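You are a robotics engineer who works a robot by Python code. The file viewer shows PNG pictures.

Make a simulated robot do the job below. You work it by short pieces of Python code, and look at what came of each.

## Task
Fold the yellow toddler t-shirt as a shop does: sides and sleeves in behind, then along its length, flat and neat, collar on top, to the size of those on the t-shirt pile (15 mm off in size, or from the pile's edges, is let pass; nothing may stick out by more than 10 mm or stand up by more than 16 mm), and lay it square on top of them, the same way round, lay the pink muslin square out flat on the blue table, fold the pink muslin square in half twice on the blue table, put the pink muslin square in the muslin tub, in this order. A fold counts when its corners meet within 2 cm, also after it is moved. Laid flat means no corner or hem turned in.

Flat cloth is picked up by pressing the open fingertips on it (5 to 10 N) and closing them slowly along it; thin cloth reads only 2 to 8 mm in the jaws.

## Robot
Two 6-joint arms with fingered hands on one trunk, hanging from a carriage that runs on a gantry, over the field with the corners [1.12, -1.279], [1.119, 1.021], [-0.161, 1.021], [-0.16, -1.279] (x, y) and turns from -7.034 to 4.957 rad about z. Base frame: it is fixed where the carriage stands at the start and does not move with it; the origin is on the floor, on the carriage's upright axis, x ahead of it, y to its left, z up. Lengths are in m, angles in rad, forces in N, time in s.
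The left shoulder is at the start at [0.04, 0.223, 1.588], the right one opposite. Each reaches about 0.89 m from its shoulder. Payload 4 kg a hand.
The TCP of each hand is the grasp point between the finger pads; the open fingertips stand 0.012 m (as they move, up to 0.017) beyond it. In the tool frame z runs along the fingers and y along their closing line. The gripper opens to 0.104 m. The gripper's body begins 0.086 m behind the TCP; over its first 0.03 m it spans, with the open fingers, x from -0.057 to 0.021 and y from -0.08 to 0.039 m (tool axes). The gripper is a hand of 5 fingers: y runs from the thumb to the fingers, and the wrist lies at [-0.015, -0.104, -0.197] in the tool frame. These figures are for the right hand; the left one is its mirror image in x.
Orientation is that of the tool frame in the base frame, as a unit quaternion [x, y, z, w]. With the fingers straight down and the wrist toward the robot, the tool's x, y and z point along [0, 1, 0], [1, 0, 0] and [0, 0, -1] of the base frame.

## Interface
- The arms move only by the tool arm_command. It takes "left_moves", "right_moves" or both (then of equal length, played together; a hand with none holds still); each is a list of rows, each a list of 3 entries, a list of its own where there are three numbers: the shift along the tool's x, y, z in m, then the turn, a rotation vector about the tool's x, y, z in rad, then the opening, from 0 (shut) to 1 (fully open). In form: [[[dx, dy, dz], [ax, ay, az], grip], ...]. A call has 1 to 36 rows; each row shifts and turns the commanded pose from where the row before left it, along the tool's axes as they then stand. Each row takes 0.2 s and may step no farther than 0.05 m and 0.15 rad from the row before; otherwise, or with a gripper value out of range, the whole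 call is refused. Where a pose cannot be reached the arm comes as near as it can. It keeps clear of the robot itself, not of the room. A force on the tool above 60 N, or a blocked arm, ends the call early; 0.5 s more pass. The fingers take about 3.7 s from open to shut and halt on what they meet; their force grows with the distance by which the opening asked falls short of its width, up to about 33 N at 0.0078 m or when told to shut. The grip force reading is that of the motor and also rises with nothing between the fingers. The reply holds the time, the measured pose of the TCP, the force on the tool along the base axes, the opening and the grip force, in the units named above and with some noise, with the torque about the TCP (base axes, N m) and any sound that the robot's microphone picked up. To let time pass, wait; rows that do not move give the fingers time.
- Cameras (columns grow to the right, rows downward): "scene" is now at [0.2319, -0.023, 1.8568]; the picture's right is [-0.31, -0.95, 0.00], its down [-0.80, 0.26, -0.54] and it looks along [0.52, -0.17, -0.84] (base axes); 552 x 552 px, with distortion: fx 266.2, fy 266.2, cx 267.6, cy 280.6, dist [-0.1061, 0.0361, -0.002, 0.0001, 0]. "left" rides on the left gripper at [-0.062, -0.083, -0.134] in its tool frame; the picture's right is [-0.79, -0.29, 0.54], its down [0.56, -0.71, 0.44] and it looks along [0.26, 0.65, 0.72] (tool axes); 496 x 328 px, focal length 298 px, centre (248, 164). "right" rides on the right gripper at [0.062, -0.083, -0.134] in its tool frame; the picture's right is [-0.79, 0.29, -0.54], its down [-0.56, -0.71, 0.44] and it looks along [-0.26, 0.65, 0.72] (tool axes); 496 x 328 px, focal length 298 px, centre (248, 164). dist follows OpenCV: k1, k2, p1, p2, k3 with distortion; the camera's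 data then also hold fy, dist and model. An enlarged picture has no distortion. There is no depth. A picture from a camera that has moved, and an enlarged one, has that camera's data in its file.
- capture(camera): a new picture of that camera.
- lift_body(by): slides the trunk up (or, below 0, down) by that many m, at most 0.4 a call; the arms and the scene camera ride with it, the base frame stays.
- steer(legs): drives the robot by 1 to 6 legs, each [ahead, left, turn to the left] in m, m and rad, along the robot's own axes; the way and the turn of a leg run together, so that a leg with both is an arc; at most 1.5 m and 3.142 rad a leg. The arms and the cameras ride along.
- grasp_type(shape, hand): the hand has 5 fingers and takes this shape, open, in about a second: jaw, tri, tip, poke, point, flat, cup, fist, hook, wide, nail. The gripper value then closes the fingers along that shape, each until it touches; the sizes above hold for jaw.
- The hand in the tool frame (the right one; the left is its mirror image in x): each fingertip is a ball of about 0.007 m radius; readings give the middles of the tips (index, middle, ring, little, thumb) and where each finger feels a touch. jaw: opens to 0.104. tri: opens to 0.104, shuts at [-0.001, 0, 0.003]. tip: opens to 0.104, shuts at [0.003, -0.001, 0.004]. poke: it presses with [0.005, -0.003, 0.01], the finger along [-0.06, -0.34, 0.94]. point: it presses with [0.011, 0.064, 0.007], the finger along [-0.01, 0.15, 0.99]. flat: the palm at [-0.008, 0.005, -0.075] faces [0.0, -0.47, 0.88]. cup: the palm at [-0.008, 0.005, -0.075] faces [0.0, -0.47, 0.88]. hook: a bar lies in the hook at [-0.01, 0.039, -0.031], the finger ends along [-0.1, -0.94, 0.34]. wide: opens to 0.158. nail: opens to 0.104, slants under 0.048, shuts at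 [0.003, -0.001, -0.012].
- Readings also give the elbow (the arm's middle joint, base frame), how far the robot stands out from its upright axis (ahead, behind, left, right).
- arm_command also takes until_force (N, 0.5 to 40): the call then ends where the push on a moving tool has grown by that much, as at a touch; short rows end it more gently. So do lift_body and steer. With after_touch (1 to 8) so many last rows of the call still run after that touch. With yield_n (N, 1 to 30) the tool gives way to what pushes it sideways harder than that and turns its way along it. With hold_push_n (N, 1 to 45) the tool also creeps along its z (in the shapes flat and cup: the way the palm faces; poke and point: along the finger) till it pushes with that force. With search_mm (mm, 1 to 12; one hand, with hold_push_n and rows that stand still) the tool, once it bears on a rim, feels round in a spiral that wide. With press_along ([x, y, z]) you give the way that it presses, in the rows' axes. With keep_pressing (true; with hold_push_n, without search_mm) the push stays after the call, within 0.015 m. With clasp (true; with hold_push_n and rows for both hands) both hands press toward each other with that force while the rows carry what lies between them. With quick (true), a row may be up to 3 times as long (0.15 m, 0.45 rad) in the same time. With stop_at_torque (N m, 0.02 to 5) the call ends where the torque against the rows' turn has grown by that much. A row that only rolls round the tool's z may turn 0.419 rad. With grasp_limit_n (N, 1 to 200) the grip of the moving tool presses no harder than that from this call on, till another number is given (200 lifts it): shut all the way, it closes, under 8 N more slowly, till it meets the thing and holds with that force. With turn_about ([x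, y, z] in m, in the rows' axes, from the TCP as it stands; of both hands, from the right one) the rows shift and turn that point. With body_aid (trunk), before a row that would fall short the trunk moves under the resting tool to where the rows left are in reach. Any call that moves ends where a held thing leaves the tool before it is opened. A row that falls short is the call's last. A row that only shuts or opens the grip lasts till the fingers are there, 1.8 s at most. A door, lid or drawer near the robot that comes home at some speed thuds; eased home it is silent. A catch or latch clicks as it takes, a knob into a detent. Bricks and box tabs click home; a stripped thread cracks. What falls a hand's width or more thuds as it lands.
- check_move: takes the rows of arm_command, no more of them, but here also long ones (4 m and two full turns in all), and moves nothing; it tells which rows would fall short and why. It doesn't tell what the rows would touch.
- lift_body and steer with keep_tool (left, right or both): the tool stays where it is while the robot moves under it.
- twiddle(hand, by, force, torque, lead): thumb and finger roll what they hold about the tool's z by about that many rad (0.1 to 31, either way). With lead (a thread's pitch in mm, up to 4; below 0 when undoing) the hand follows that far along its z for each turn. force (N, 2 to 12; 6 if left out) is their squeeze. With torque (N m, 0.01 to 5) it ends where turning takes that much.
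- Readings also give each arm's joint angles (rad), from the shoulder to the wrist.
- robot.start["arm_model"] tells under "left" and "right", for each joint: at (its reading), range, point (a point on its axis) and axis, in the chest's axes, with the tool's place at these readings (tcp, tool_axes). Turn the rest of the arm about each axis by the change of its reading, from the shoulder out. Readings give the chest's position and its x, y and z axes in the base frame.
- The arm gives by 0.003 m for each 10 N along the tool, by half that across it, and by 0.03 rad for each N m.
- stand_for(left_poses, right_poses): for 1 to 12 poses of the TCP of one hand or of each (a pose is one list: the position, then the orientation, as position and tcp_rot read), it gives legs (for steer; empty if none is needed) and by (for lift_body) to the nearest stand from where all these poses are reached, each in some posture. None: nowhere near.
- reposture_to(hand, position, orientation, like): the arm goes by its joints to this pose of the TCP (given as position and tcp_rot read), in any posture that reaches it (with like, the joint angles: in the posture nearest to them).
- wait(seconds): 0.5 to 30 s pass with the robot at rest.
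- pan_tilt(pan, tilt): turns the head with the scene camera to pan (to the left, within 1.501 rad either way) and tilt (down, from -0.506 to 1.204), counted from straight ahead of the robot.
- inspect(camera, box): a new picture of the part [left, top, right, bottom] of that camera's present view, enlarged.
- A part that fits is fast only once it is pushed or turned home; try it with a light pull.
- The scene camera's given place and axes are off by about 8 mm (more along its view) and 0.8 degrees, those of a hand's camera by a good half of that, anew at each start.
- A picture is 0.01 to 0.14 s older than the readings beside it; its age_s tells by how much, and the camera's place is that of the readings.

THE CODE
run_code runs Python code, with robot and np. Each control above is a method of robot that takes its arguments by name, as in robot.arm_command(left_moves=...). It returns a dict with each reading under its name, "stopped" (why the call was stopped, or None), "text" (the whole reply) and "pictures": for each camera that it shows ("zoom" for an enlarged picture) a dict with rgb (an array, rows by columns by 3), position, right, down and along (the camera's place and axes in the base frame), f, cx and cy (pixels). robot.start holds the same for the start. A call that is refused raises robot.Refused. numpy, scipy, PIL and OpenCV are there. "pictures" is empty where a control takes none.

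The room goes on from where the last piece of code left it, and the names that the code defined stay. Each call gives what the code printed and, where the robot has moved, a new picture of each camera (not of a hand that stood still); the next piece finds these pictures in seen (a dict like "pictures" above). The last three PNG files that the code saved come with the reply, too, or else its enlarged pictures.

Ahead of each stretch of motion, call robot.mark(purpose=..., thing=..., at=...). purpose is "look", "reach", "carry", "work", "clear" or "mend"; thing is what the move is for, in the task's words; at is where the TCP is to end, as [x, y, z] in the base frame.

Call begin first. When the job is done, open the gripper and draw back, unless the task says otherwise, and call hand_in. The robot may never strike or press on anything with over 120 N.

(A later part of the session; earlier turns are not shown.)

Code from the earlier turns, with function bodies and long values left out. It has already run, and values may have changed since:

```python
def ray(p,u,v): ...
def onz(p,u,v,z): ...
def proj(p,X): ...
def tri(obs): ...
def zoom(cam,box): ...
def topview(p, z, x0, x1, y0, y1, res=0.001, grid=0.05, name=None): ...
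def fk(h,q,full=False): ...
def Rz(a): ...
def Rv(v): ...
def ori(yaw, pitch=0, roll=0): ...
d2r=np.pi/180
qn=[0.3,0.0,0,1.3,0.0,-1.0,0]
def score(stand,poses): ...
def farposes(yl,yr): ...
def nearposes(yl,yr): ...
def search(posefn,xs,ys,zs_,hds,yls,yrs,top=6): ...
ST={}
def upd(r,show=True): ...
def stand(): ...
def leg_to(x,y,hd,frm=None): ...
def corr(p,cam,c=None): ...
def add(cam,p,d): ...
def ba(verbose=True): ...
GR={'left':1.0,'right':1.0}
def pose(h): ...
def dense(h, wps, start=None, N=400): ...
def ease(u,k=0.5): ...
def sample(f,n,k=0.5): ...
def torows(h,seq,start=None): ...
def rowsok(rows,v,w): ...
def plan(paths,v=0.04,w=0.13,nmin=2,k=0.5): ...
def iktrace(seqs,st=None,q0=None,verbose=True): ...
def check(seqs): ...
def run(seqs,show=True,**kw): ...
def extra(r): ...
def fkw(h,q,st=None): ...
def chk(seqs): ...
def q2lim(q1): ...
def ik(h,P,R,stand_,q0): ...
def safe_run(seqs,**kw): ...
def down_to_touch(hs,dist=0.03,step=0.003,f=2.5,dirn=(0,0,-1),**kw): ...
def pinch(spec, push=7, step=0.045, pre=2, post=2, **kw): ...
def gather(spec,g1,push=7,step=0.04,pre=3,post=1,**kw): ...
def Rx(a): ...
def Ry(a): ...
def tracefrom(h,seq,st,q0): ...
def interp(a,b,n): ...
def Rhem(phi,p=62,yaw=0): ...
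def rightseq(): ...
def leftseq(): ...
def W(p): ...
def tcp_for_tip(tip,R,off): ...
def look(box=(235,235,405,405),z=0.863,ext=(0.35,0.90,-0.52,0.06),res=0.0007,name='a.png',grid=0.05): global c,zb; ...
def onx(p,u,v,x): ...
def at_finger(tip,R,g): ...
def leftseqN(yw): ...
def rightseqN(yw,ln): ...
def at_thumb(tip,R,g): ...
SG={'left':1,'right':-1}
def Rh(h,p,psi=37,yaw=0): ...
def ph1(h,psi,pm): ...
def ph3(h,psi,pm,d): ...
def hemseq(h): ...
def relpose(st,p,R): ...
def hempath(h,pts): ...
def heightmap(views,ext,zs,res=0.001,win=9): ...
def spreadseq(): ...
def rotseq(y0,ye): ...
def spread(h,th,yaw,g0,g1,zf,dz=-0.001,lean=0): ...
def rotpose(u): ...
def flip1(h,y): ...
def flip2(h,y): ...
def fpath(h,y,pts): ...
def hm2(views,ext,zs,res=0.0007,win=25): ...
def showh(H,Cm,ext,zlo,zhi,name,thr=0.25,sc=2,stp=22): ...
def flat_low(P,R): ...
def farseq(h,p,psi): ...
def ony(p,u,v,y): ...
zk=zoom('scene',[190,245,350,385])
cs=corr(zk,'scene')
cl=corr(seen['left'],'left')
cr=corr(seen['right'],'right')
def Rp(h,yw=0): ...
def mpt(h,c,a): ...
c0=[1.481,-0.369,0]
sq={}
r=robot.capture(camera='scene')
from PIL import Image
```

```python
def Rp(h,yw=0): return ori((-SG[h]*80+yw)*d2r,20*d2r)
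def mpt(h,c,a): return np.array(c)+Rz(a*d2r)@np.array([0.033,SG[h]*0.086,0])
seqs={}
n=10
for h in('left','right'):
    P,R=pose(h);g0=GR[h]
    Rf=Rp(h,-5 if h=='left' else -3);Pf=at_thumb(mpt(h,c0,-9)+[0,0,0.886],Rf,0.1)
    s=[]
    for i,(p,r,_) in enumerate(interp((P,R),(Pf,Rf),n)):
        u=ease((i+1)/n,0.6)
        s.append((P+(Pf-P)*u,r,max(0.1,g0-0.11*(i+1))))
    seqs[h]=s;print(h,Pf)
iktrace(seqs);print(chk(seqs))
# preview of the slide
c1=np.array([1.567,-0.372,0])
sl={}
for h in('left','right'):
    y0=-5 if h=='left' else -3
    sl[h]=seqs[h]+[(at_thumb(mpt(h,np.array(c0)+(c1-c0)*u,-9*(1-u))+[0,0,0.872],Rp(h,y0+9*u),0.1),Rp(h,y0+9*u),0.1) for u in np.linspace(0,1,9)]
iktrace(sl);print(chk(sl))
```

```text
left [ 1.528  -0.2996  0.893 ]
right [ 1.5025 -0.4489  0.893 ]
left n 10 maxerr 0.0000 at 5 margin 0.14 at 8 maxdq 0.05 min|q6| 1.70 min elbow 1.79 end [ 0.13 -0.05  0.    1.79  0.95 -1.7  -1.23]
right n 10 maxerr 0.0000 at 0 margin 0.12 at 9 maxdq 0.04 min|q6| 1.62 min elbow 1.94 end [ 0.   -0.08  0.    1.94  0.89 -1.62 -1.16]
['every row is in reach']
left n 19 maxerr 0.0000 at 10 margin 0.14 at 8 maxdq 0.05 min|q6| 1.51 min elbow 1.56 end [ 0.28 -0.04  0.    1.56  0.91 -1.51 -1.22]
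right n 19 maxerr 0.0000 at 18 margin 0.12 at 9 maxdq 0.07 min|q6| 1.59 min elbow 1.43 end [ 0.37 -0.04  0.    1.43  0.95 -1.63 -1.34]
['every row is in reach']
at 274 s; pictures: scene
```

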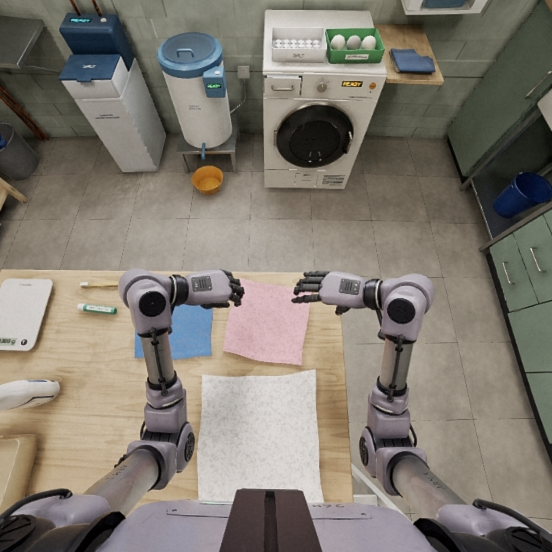

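```python
robot.mark(purpose='reach',thing='pink muslin square',at=[1.515,-0.374,0.88])
r=safe_run(seqs)
r=down_to_touch(['left','right'],dist=0.021,step=0.003,f=2.5);extra(r)
```

```text
t 276.7 stop None robot [1.0936, -0.3723, -0.006] chest z 1.35
  left [1.528, -0.2994, 0.8924] F [-0.6, -0.6, 0.4] w 0.0115 gf 0.1 q [0.129, -0.059, 0.0, 1.796, 0.937, -1.7, -1.23]
  right [1.5027, -0.4491, 0.8919] F [0.1, 0.0, 0.0] w 0.0145 gf 12.9 q [-0.002, -0.066, 0.0, 1.943, 0.895, -1.616, -1.155]
t 278.6 stop stopped in row 7 (left hand): the force on the tool changed by as much as was asked; the commanded pose now lies on the row's line, as far along as the tool got robot [1.0936, -0.3723, -0.006] chest z 1.3499
  left [1.5281, -0.2997, 0.8769] F [-0.6, -0.7, 0.6] w 0.0122 gf 0.1 q [0.126, -0.059, 0.0, 1.751, 0.934, -1.672, -1.269]
  right [1.5028, -0.4491, 0.8769] F [0.0, -0.3, 1.0] w 0.0101 gf 0.0 q [-0.005, -0.065, 0.0, 1.901, 0.895, -1.588, -1.19]
   | left_fingertips: [[-0.0074, 0.0123, 0.0042], [0.0103, 0.013, 0.0041], [0.0268, 0.0127, -0.0002], [0.0455, 0.0147, -0.0123], [-0.0003, -0.0138, 0.003]]
   | right_fingertips: [[0.0068, 0.0125, 0.004], [-0.0089, 0.0129, 0.004], [-0.0271, 0.0136, 0.0005], [-0.0461, 0.0139, -0.0119], [0.0004, -0.0125, 0.0032]]
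   | right_touch: [-, -, -, -, [0.003, -0.0161, 0.0125]]
   | left joints allow a turn about the tool's z of: [0.524, -0.698]
   | right joints allow a turn about the tool's z of: [0.524, -0.698]
   | stopped in row 7 (left hand): the force on the tool changed by as much as was asked; the commanded pose now lies on the row's line, as far along as the tool got
at 279 s; pictures: scene, right, left
```

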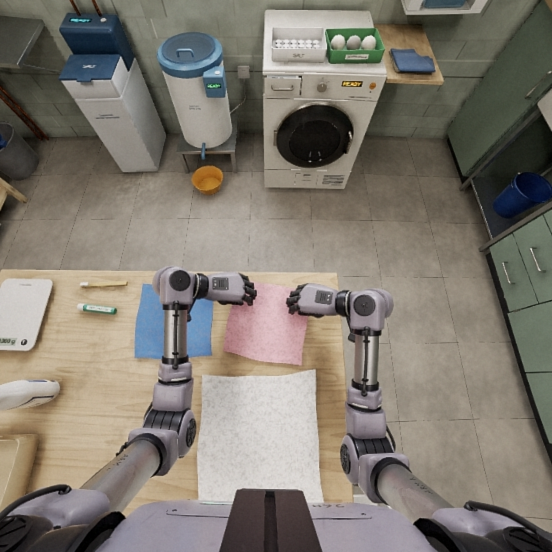

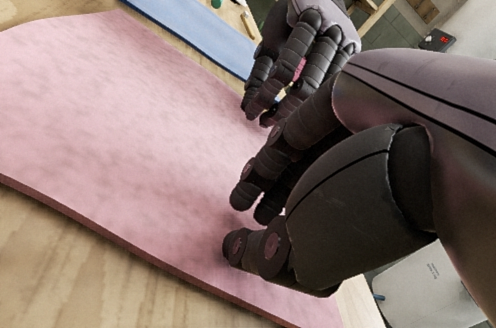

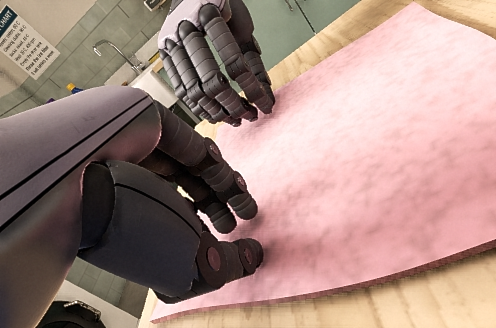

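```python
c1=np.array([1.565,-0.372,0])
sl={};n=10
for h in('left','right'):
    y0=-5 if h=='left' else -3
    P,R=pose(h);zt=P[2]-0.007-0.0008
    def f(u): 
        R=Rp(h,y0+9*u);return (at_thumb(mpt(h,np.array(c0)+(c1-c0)*u,-9*(1-u))+[0,0,zt],R,0.1),R,0.1)
    sl[h]=[f(0),f(0)]+[f(ease((i+1)/n,0.6)) for i in range(n)]
    print(P,sl[h][0][0])
robot.mark(purpose='work',thing='pink muslin square',at=[1.598,-0.372,0.876])
r=safe_run(sl,hold_push_n=3.5);extra(r)
look(box=(190,240,350,400),z=0.866,ext=(1.3,1.75,-0.62,-0.12),res=0.0006);
```

```text
[ 1.5281 -0.2997  0.8769] [ 1.528  -0.2996  0.8761]
[ 1.5028 -0.4491  0.8769] [ 1.5025 -0.4489  0.8761]
t 281.5 stop None robot [1.0936, -0.3723, -0.006] chest z 1.35
  left [1.6001, -0.2955, 0.8779] F [-2.2, 0.9, 4.1] w 0.0108 gf 0.1 q [0.262, -0.049, 0.0, 1.571, 0.902, -1.511, -1.213]
  right [1.5995, -0.4469, 0.8765] F [-1.3, -0.3, 3.0] w 0.0108 gf 0.1 q [0.358, -0.037, 0.0, 1.435, 0.96, -1.632, -1.347]
   | left_fingertips: [[-0.0074, 0.0123, 0.0042], [0.0103, 0.013, 0.0041], [0.0268, 0.0127, -0.0002], [0.0455, 0.0147, -0.0123], [0.0009, -0.0147, 0.0031]]
   | left_touch: [-, -, -, -, [-0.0018, -0.0181, 0.0109]]
   | right_fingertips: [[0.0068, 0.0125, 0.004], [-0.0089, 0.0129, 0.004], [-0.0271, 0.0136, 0.0005], [-0.0461, 0.0139, -0.0119], [0.0004, -0.0125, 0.0032]]
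   | right_touch: [-, -, -, -, [0.0043, -0.016, 0.0123]]
   | left joints allow a turn about the tool's z of: [1.047, -0.698]
   | right joints allow a turn about the tool's z of: [0.873, -0.873]
at 282 s; pictures: scene, right, left, a.png
```

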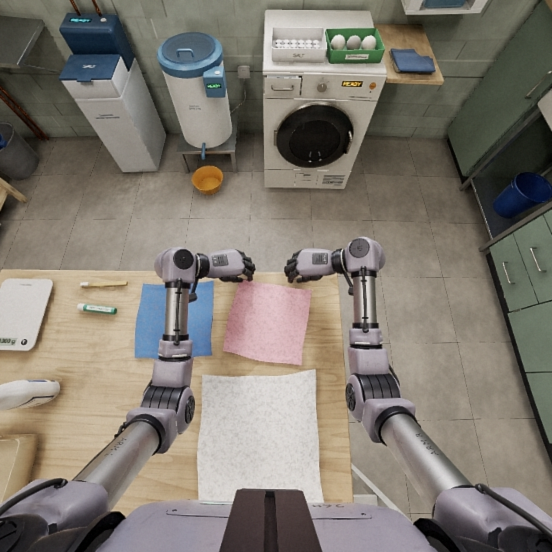

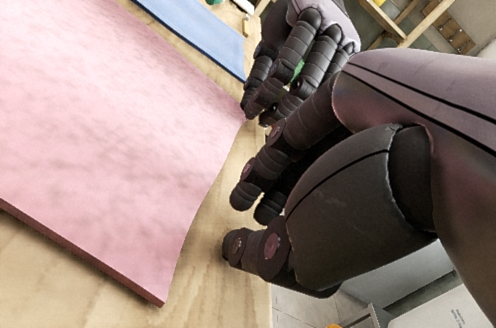

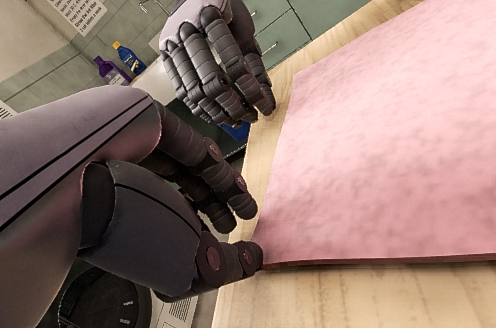

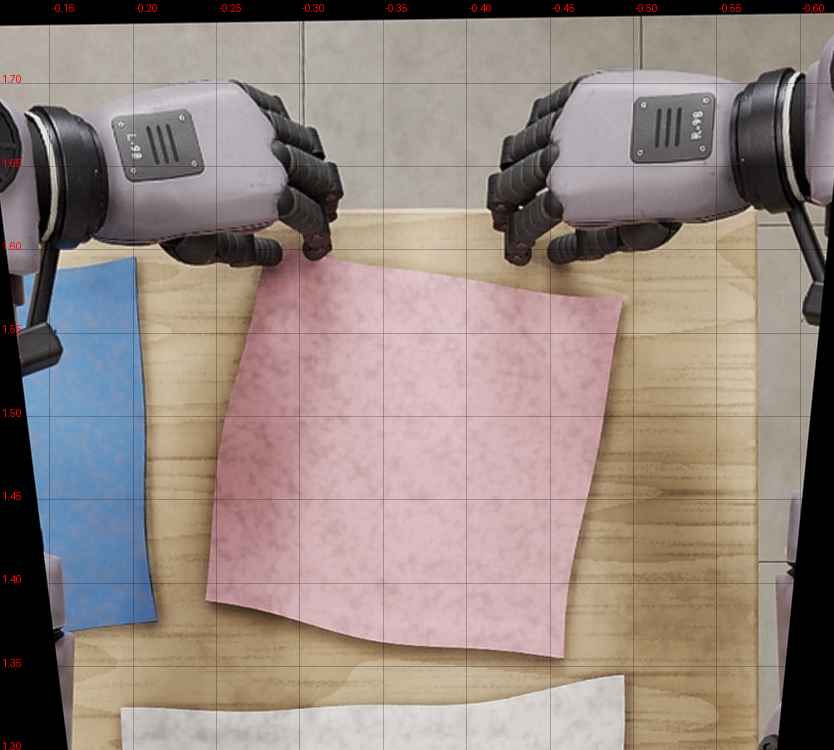

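```python
import linecache
fn=plan.__code__.co_filename;print(fn,Rp.__code__.co_filename)
ks=[k for k in linecache.cache if k.startswith(fn[:5])];print(len(ks),ks[:5],ks[-3:])
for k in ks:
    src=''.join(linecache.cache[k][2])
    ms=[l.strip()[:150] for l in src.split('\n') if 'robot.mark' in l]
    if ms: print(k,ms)
```

```text
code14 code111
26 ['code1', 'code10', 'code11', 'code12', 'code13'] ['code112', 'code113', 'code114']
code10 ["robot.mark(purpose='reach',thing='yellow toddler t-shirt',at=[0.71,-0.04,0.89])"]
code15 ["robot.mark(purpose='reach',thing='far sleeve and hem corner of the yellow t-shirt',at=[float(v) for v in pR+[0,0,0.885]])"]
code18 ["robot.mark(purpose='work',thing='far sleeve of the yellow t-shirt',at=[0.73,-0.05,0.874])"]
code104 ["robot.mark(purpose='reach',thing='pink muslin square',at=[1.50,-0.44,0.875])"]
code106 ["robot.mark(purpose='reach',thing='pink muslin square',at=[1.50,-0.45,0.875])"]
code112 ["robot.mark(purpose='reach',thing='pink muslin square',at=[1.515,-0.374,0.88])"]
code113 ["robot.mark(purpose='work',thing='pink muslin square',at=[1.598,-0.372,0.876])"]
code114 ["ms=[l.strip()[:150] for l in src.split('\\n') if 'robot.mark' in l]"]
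at 282 s; pictures: none, as the robot has not moved
```

```python
ks=sorted([k for k in linecache.cache if k.startswith('code') and k[4:].isdigit()],key=lambda k:int(k[4:]));print(ks)
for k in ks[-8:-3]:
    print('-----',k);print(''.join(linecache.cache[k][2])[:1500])
za=zoom('left',(130,130,330,328));zc=zoom('right',(130,130,330,328))
Image.fromarray(za['rgb']).save('a.png');Image.fromarray(zc['rgb']).save('b.png')
```

```text
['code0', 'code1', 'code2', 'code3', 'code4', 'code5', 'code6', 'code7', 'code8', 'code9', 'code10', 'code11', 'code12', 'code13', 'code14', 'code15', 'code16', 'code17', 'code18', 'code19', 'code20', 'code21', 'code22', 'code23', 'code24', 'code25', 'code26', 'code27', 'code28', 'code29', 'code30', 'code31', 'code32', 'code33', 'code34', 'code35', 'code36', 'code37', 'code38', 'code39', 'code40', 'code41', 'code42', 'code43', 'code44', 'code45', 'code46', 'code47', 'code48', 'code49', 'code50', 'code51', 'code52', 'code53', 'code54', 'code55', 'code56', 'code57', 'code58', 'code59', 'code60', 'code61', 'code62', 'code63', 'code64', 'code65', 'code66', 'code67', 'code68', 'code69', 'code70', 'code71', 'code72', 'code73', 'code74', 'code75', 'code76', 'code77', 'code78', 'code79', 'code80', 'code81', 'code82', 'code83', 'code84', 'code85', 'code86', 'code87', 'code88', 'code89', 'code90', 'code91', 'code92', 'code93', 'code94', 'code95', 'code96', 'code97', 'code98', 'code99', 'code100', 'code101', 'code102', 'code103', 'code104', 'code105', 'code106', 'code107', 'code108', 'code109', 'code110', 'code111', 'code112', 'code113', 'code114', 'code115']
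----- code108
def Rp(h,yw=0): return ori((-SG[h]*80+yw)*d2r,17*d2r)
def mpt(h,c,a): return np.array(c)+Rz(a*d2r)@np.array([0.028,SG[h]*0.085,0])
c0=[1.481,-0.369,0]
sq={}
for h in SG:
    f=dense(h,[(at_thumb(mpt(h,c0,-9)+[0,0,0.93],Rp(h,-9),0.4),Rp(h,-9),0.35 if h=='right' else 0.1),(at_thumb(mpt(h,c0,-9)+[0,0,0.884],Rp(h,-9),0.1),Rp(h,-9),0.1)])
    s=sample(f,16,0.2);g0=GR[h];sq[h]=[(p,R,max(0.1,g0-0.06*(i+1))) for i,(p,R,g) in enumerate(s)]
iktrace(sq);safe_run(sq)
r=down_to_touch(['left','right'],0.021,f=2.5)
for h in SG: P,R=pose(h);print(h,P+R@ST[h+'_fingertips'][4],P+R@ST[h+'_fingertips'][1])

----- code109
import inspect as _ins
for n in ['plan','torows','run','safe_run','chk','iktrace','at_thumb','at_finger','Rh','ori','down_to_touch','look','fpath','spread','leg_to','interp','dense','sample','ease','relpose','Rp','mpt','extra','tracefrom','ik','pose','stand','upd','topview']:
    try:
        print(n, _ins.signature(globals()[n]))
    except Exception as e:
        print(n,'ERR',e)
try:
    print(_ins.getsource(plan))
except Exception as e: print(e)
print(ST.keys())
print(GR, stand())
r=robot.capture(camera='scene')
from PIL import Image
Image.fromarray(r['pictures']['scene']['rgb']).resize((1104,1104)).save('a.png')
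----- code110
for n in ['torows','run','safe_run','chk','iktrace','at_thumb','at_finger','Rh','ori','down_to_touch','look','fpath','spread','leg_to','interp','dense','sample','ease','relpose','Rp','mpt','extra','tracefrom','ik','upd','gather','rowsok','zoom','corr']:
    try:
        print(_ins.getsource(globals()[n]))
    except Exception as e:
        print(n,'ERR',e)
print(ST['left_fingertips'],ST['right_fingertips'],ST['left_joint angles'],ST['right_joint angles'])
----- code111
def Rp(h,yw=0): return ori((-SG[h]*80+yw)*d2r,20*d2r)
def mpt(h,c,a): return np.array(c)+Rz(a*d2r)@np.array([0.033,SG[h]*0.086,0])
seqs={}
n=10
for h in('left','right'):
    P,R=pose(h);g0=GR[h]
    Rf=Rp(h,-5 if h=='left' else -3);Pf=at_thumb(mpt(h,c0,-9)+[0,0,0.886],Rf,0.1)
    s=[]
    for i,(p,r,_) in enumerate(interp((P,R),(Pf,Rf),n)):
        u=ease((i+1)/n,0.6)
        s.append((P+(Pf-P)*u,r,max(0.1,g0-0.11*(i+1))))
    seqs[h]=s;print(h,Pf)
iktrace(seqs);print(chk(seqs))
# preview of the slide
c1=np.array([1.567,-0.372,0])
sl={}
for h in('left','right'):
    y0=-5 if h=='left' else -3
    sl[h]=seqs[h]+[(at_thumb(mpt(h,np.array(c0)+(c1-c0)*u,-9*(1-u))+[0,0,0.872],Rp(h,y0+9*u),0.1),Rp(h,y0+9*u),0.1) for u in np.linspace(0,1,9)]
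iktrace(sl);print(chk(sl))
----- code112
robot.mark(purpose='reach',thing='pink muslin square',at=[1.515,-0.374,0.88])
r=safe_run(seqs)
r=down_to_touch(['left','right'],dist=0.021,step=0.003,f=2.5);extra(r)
at 282 s; pictures: a.png, b.png
```

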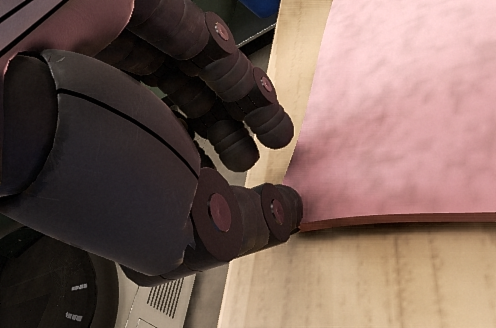

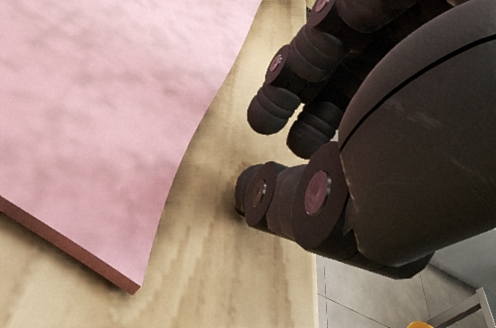

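```python
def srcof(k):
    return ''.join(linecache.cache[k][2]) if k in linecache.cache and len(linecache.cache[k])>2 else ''
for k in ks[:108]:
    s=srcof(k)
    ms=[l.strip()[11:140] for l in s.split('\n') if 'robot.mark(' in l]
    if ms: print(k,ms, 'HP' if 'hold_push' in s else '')
```

```text
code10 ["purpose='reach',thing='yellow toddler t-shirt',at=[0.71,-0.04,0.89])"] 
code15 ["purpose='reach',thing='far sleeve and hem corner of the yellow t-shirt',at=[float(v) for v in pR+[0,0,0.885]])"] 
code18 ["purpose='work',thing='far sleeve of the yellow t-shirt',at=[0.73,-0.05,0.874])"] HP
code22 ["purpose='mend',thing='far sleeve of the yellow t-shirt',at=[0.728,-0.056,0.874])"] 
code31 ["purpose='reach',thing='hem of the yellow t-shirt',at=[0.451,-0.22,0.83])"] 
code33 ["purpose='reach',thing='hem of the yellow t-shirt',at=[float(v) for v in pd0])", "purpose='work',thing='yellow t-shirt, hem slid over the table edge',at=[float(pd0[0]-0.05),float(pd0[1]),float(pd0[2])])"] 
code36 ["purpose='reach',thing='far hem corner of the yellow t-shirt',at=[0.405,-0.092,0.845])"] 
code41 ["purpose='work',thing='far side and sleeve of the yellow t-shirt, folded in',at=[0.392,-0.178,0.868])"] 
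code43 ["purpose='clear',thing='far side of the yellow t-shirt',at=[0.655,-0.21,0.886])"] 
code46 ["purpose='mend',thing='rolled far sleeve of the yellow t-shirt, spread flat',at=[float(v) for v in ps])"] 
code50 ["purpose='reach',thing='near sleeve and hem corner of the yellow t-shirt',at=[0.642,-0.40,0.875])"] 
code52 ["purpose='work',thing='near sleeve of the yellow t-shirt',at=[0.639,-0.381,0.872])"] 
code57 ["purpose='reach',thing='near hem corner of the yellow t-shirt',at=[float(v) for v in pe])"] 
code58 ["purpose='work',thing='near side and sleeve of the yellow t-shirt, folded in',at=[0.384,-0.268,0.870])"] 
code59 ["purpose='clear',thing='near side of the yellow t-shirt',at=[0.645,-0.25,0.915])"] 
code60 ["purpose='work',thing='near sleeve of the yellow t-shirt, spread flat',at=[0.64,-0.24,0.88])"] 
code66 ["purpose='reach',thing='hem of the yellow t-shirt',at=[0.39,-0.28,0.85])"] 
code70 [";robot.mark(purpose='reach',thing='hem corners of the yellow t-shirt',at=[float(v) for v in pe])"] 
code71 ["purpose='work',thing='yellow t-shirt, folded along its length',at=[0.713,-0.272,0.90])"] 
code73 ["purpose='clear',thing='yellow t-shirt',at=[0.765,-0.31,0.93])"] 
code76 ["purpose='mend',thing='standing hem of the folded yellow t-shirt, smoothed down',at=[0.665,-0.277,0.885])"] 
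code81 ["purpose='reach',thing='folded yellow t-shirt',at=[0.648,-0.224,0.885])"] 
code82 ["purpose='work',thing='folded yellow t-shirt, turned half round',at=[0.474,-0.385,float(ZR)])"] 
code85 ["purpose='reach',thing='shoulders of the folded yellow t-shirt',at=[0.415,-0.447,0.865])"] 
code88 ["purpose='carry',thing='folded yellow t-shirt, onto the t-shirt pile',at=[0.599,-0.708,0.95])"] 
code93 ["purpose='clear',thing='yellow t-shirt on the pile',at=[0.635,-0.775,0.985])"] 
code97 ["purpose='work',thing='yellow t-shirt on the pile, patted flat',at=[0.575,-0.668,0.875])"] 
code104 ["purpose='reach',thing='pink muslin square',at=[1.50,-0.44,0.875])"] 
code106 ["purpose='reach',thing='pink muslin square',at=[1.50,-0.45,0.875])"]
at 282 s; pictures: none, as the robot has not moved
```

```python
def Ro(h,yw,pt): return ori((-SG[h]*90+yw)*d2r,pt*d2r)
def fpt(h,c,a,lat,fx=0.02): return np.array(c)+Rz(a*d2r)@np.array([fx,SG[h]*lat,0])
for pt in (0,-3,-5):
  for lat in (0.04,0.05,0.06):
    out=[]
    for h in SG:
        s=[]
        for u in np.linspace(0,1,5):
            R=Ro(h,SG[h]*4-4+8*u,pt);s.append((at_finger(fpt(h,np.array(c0)+(c1-c0)*u,-9*(1-u),lat)+[0,0,0.869],R,1.0),R,1.0))
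        Q,M=tracefrom(h,s,stand(),ST[h+'_joint angles']);out.append(M.round(2))
        th=s[0][0]+s[0][1]@[0,-0.06,0.002];out.append(th.round(3))
    print(pt,lat,*out)
```

```text
0 0.04 [-0.03 -0.01  0.    0.02  0.03] [ 1.507 -0.214  0.871] [-0.07 -0.05 -0.02  0.01  0.04] [ 1.478 -0.529  0.871]
0 0.05 [0.01 0.02 0.03 0.04 0.06] [ 1.509 -0.204  0.871] [-0.04 -0.01  0.01  0.04  0.06] [ 1.476 -0.539  0.871]
0 0.06 [0.04 0.05 0.06 0.07 0.08] [ 1.51  -0.194  0.871] [-0.    0.02  0.04  0.06  0.09] [ 1.475 -0.549  0.871]
-3 0.04 [-0.07 -0.05 -0.04 -0.02 -0.  ] [ 1.507 -0.214  0.877] [-0.12 -0.09 -0.06 -0.02  0.01] [ 1.478 -0.529  0.877]
-3 0.05 [-0.04 -0.02 -0.01  0.01  0.02] [ 1.509 -0.204  0.877] [-0.09 -0.06 -0.03  0.    0.03] [ 1.476 -0.539  0.877]
-3 0.06 [-0.    0.01  0.02  0.04  0.05] [ 1.51  -0.194  0.877] [-0.05 -0.03 -0.    0.03  0.06] [ 1.475 -0.549  0.877]
-5 0.04 [-0.1  -0.08 -0.06 -0.04 -0.02] [ 1.507 -0.214  0.881] [-0.15 -0.12 -0.08 -0.05 -0.01] [ 1.478 -0.529  0.881]
-5 0.05 [-0.07 -0.05 -0.03 -0.01  0.  ] [ 1.509 -0.204  0.881] [-0.12 -0.09 -0.06 -0.02  0.01] [ 1.476 -0.539  0.881]
-5 0.06 [-0.03 -0.02 -0.    0.01  0.03] [ 1.51  -0.194  0.881] [-0.08 -0.05 -0.03  0.01  0.04] [ 1.475 -0.549  0.881]
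at 282 s; pictures: none, as the robot has not moved
```

```python
robot.mark(purpose='mend',thing='pink muslin square',at=[1.50,-0.372,0.905])
paths={}
for h in SG:
    P,R=pose(h);Rf=Ro(h,-9,10);pf=fpt(h,c0,-9,0.172)+[0,0,0.905]
    paths[h]=[(P+[-0.004,SG[h]*0.004,0.022],R,0.2),(pf,Rf,0.7)]
sq=plan(paths,v=0.02,w=0.1);iktrace(sq)
r=safe_run(sq)
try:
    r=upd(robot.grasp_type(shape='flat',hand='both'))
except robot.Refused as e:
    print(e)
    for h in SG: r=upd(robot.grasp_type(shape='flat',hand=h),False)
for h in SG:
    GR[h]=1.0;P,R=pose(h);print(h,ST[h+'_shape'],ST[h+'_fingertips'],[(P+R@t).round(3) for t in ST[h+'_fingertips']])
```

```text
left n 13 maxerr 0.0000 at 6 margin 0.07 at 12 maxdq 0.05 min|q6| 1.51 min elbow 1.57 end [ 0.25  0.14  0.    1.74  1.04 -1.94 -1.33]
right n 13 maxerr 0.0000 at 2 margin 0.18 at 0 maxdq 0.06 min|q6| 1.63 min elbow 1.44 end [-0.02  0.18  0.    2.06  1.   -1.71 -1.07]
t 284.6 stop None robot [1.0936, -0.3723, -0.006] chest z 1.35
  left [1.5282, -0.2015, 0.9038] F [-0.3, -0.7, 0.8] w 0.0667 gf 0.0 q [0.248, 0.131, 0.0, 1.742, 1.031, -1.944, -1.335]
  right [1.4739, -0.5417, 0.9045] F [0.2, 0.1, -0.3] w 0.0672 gf 0.1 q [-0.031, 0.201, 0.0, 2.065, 1.023, -1.702, -1.075]
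no such shape or hand
left flat [[-0.0146, 0.0964, -0.0236], [0.0101, 0.1059, -0.0205], [0.0359, 0.0979, -0.0245], [0.0588, 0.0731, -0.0328], [-0.0398, 0.0569, -0.0471]] [array([ 1.5  , -0.289,  0.944]), array([ 1.523, -0.303,  0.943]), array([ 1.55 , -0.299,  0.945]), array([ 1.576, -0.277,  0.949]), array([ 1.482, -0.243,  0.96 ])]
right flat [[0.0154, 0.0945, -0.0222], [-0.0099, 0.101, -0.0138], [-0.0338, 0.091, -0.0172], [-0.0577, 0.0711, -0.0312], [0.0473, 0.053, -0.0441]] [array([ 1.472, -0.451,  0.943]), array([ 1.499, -0.447,  0.936]), array([ 1.521, -0.461,  0.938]), array([ 1.541, -0.487,  0.948]), array([ 1.434, -0.491,  0.957])]
at 286 s; pictures: scene, right, left
```

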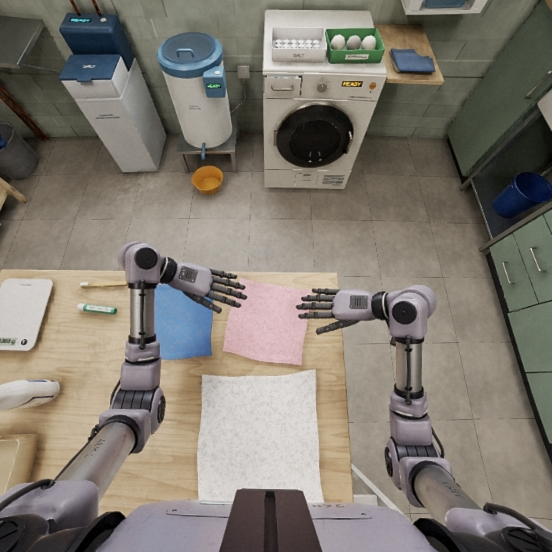

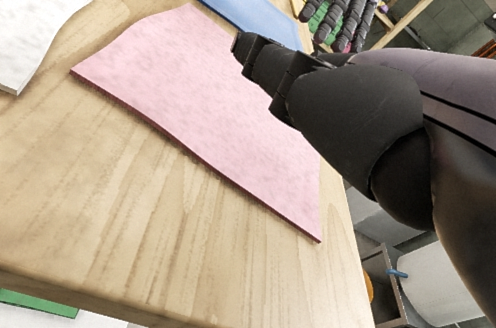

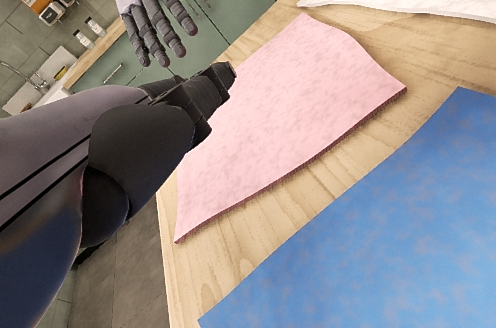

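```python
robot.mark(purpose='reach',thing='pink muslin square',at=[1.50,-0.372,0.828])
def at_mid(h,tip,R): return np.array(tip)-R@np.array([0.0101*SG[h],0.1059,-0.0205])
def flatpose(h,c,a,z,lat=0.062,fx=0.022):
    R=Ro(h,a,13);return (at_mid(h,fpt(h,c,a,lat,fx)+[0,0,z],R),R,1.0)
sq=plan({h:[flatpose(h,c0,-9,0.881)] for h in SG},v=0.018,w=0.1);iktrace(sq)
iktrace({h:[flatpose(h,np.array(c0)+(c1-c0)*u,-9*(1-u),0.868) for u in np.linspace(0,1,5)] for h in SG})
r=safe_run(sq)
r=down_to_touch(['left','right'],dist=0.018,step=0.002,f=2.5);extra(r)
for h in SG:
    P,R=pose(h);print(h,[(P+R@t).round(4) for t in ST[h+'_fingertips']])
```

```text
left n 5 maxerr 0.0000 at 2 margin 0.09 at 0 maxdq 0.04 min|q6| 1.81 min elbow 1.56 end [ 0.21  0.11  0.    1.56  1.01 -1.81 -1.51]
right n 5 maxerr 0.0000 at 2 margin 0.32 at 0 maxdq 0.05 min|q6| 1.58 min elbow 1.88 end [-0.07  0.14  0.    1.88  0.99 -1.58 -1.27]
left n 5 maxerr 0.0000 at 4 margin 0.22 at 0 maxdq 0.23 min|q6| 1.65 min elbow 1.34 end [ 0.34  0.11  0.    1.34  0.98 -1.65 -1.5 ]
right n 5 maxerr 0.0000 at 0 margin 0.30 at 3 maxdq 0.23 min|q6| 1.56 min elbow 1.33 end [ 0.35  0.09  0.    1.33  0.96 -1.66 -1.51]
t 287.9 stop None robot [1.0936, -0.3723, -0.006] chest z 1.35
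  left [1.5182, -0.2124, 0.8367] F [-0.6, -0.5, 0.8] w 0.0 gf 0.0 q [0.208, 0.103, 0.0, 1.564, 0.997, -1.817, -1.517]
  right [1.4668, -0.531, 0.8362] F [0.0, 0.0, -0.1] w 0.0959 gf 0.0 q [-0.073, 0.143, 0.0, 1.887, 0.986, -1.578, -1.26]
t 290.3 stop stopped in row 9 (right hand): the force on the tool changed by as much as was asked; the commanded pose now lies on the row's line, as far along as the tool got robot [1.0936, -0.3723, -0.006] chest z 1.3499
  left [1.5186, -0.2127, 0.8222] F [-0.7, 0.1, 1.5] w 0.0959 gf 0.0 q [0.213, 0.098, 0.0, 1.51, 0.983, -1.791, -1.559]
  right [1.4675, -0.5295, 0.8222] F [-0.3, 0.5, 1.4] w 0.0 gf 0.0 q [-0.072, 0.138, 0.0, 1.838, 0.988, -1.552, -1.302]
   | left_fingertips: [[-0.0151, 0.0952, -0.0245], [0.0097, 0.1066, -0.0205], [0.0352, 0.0969, -0.0242], [0.0592, 0.0737, -0.0344], [-0.0398, 0.0569, -0.0471]]
   | left_touch: [-, [0.0099, 0.1051, -0.0133], -, -, -]
   | right_fingertips: [[0.0158, 0.0958, -0.0255], [-0.0095, 0.1057, -0.0195], [-0.0349, 0.097, -0.0242], [-0.0589, 0.0731, -0.0331], [0.0403, 0.0566, -0.0472]]
   | right_touch: [-, [-0.0101, 0.1049, -0.0138], -, -, -]
   | left joints allow a turn about the tool's z of: [0.349, -1.571]
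   | right joints allow a turn about the tool's z of: [1.047, -0.698]
   | stopped in row 9 (right hand): the force on the tool changed by as much as was asked; the commanded pose now lies on the row's line, as far along as the tool got
left [array([ 1.4896, -0.2964,  0.8675]), array([ 1.5122, -0.3122,  0.8662]), array([ 1.539 , -0.3061,  0.8677]), array([ 1.5667, -0.2854,  0.8724]), array([ 1.472 , -0.2506,  0.8808])]
right [array([ 1.4657, -0.4403,  0.8682]), array([ 1.4925, -0.4335,  0.8646]), array([ 1.516 , -0.4469,  0.8674]), array([ 1.5357, -0.4757,  0.8708]), array([ 1.4347, -0.4789,  0.8807])]
at 290 s; pictures: scene, right, left
```

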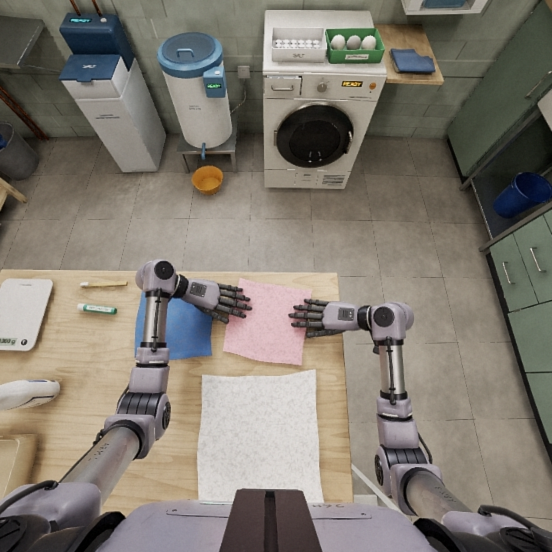

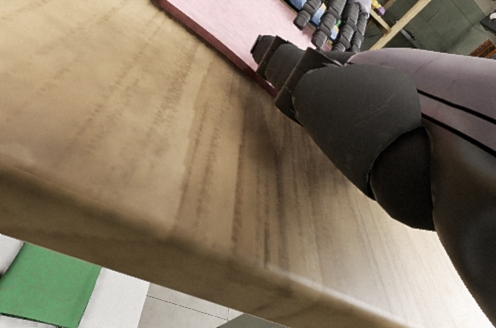

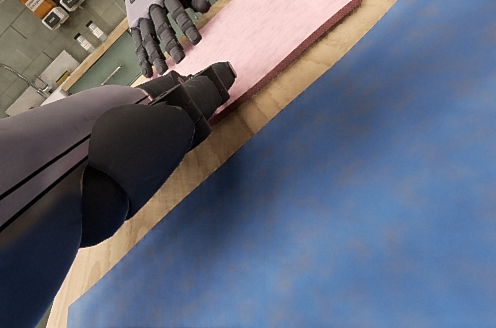

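```python
robot.mark(purpose='work',thing='pink muslin square',at=[1.59,-0.372,0.82])
def fl(h,u,z=0.8632): return flatpose(h,np.array(c0)+(c1-c0)*u,-9*(1-u),z)
sq={h:[fl(h,0,0.8645),fl(h,0.01)]+[fl(h,u) for u in (0.07,0.16,0.26,0.35)] for h in SG}
print(pose('left')[0],sq['left'][0][0])
r=safe_run(sq);extra(r)
look(box=(190,240,350,400),z=0.866,ext=(1.3,1.75,-0.62,-0.12),res=0.0006);
```

```text
[ 1.5186 -0.2127  0.8222] [ 1.5179 -0.2123  0.8207]
t 292.0 stop None robot [1.0936, -0.3723, -0.006] chest z 1.35
  left [1.5382, -0.2122, 0.8207] F [-1.8, -1.6, 5.9] w 0.0 gf 0.1 q [0.251, 0.106, 0.0, 1.447, 0.997, -1.737, -1.546]
  right [1.5054, -0.5318, 0.8201] F [-0.9, 0.2, 3.5] w 0.0959 gf 0.0 q [0.066, 0.133, 0.0, 1.677, 1.009, -1.595, -1.374]
   | left_fingertips: [[-0.0142, 0.0945, -0.023], [0.0099, 0.1064, -0.0201], [0.0352, 0.0969, -0.0242], [0.0589, 0.0761, -0.0377], [-0.0398, 0.0569, -0.0471]]
   | left_touch: [[-0.015, 0.0935, -0.0174], [0.0099, 0.1048, -0.0144], -, -, -]
   | right_fingertips: [[0.0158, 0.0958, -0.0255], [-0.0101, 0.1067, -0.0197], [-0.0358, 0.0978, -0.0234], [-0.0589, 0.0731, -0.0331], [0.0403, 0.0566, -0.0472]]
   | right_touch: [-, [-0.0097, 0.1058, -0.0148], [-0.0348, 0.0966, -0.0168], -, -]
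   | left joints allow a turn about the tool's z of: [0.524, -1.571]
   | right joints allow a turn about the tool's z of: [1.222, -0.698]
at 292 s; pictures: scene, right, left, a.png
```

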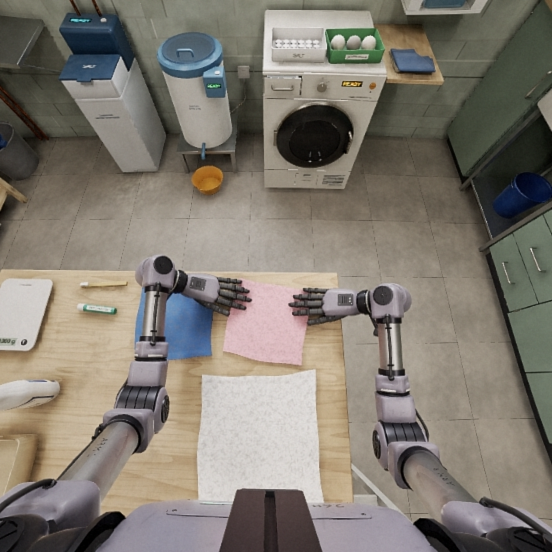

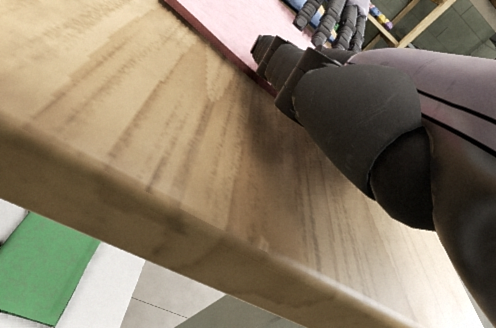

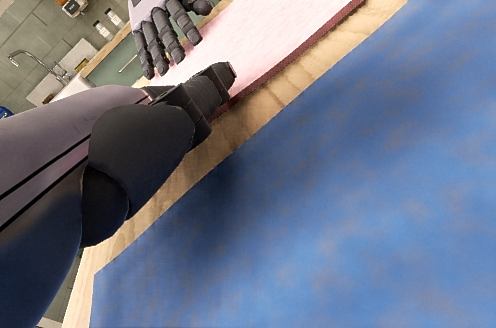

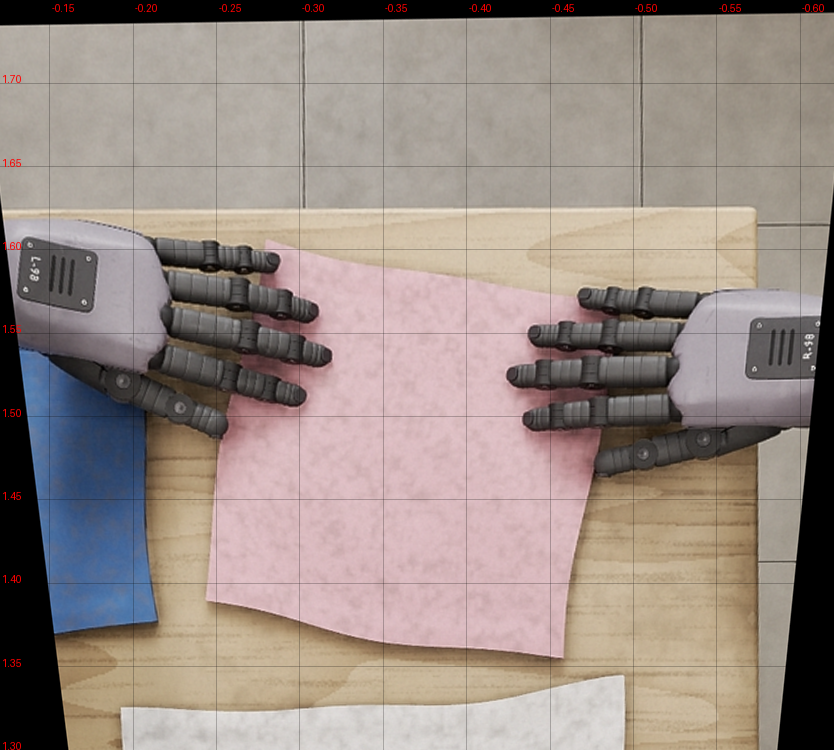

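```python
print(robot.start['text'][:3000])
print(robot.start['pictures'].keys())
Image.fromarray(robot.start['pictures']['scene']['rgb']).resize((1380,1380),Image.LANCZOS).save('a.png')
Image.fromarray(np.hstack([robot.start['pictures'][k]['rgb'] for k in('left','right')])).save('b.png')
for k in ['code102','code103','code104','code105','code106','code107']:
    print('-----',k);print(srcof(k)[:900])
```

```text
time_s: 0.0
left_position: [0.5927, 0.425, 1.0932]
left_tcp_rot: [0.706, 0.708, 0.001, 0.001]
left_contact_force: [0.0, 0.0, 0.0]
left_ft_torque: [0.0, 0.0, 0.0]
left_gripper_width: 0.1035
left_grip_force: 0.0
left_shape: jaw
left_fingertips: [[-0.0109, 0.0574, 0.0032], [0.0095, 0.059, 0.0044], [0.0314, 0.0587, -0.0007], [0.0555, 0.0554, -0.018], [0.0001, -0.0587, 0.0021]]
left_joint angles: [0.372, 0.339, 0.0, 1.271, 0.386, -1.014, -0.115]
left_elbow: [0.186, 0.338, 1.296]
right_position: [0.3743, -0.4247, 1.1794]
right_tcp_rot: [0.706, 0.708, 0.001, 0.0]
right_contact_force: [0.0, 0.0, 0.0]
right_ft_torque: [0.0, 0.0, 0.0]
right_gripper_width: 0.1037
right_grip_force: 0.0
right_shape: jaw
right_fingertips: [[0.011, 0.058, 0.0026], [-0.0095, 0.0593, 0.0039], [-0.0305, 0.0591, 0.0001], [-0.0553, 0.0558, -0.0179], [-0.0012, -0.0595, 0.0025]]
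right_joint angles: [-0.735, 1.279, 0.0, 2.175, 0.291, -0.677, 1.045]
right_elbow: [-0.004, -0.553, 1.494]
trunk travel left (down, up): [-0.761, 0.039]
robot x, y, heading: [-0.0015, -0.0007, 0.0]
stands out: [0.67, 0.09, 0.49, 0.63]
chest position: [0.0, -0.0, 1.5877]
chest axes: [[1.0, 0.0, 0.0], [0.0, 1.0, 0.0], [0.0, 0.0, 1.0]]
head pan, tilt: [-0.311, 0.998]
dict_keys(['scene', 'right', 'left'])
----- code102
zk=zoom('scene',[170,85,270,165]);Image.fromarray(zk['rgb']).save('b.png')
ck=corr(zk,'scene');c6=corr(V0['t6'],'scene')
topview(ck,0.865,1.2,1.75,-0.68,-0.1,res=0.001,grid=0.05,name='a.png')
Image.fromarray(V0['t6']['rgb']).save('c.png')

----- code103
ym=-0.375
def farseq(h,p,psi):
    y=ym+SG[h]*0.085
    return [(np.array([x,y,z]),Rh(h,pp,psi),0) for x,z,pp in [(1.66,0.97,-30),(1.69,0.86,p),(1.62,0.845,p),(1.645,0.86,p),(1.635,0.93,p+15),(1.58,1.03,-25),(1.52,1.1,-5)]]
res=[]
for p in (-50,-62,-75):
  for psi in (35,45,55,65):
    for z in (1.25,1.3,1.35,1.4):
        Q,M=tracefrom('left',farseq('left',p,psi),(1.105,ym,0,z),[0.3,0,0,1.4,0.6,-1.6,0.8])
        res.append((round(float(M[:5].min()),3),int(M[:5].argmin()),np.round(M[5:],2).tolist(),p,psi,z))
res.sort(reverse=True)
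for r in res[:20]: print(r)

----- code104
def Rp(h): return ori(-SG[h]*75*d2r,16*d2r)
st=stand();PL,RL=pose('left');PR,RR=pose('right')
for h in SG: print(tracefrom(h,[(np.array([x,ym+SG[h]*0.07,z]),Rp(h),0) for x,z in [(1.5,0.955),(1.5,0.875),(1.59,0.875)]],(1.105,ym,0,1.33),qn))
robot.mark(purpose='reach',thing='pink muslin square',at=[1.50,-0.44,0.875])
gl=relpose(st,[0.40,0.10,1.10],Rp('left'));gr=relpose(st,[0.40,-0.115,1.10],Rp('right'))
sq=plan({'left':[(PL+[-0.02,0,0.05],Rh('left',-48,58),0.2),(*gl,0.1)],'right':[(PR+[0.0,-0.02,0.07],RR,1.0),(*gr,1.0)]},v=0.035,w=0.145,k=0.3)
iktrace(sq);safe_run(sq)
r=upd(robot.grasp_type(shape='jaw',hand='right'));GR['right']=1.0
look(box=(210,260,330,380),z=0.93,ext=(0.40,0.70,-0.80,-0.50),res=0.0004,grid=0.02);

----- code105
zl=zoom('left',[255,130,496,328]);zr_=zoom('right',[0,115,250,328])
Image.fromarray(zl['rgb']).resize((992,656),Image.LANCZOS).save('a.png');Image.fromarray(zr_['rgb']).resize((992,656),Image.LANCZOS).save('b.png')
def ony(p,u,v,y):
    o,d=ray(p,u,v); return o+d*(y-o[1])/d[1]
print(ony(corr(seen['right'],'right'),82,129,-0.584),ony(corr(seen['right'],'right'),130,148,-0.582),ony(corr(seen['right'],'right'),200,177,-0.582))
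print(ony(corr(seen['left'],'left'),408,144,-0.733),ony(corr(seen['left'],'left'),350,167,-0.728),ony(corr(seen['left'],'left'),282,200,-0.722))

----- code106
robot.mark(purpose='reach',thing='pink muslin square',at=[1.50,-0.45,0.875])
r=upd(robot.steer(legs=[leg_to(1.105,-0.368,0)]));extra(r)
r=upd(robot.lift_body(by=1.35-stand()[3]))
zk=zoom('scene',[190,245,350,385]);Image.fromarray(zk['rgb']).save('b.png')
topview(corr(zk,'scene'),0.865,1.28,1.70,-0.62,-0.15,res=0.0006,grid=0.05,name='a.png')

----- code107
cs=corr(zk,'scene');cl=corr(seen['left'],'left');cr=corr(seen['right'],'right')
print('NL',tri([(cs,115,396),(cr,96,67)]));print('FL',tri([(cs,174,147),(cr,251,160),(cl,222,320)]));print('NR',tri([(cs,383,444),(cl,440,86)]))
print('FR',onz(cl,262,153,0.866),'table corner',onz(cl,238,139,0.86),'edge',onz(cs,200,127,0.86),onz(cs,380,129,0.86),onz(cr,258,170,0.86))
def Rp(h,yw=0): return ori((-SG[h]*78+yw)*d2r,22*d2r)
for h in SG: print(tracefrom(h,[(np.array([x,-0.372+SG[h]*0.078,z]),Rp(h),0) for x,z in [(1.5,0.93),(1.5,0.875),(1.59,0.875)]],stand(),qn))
at 292 s; pictures: a.png, b.png
```

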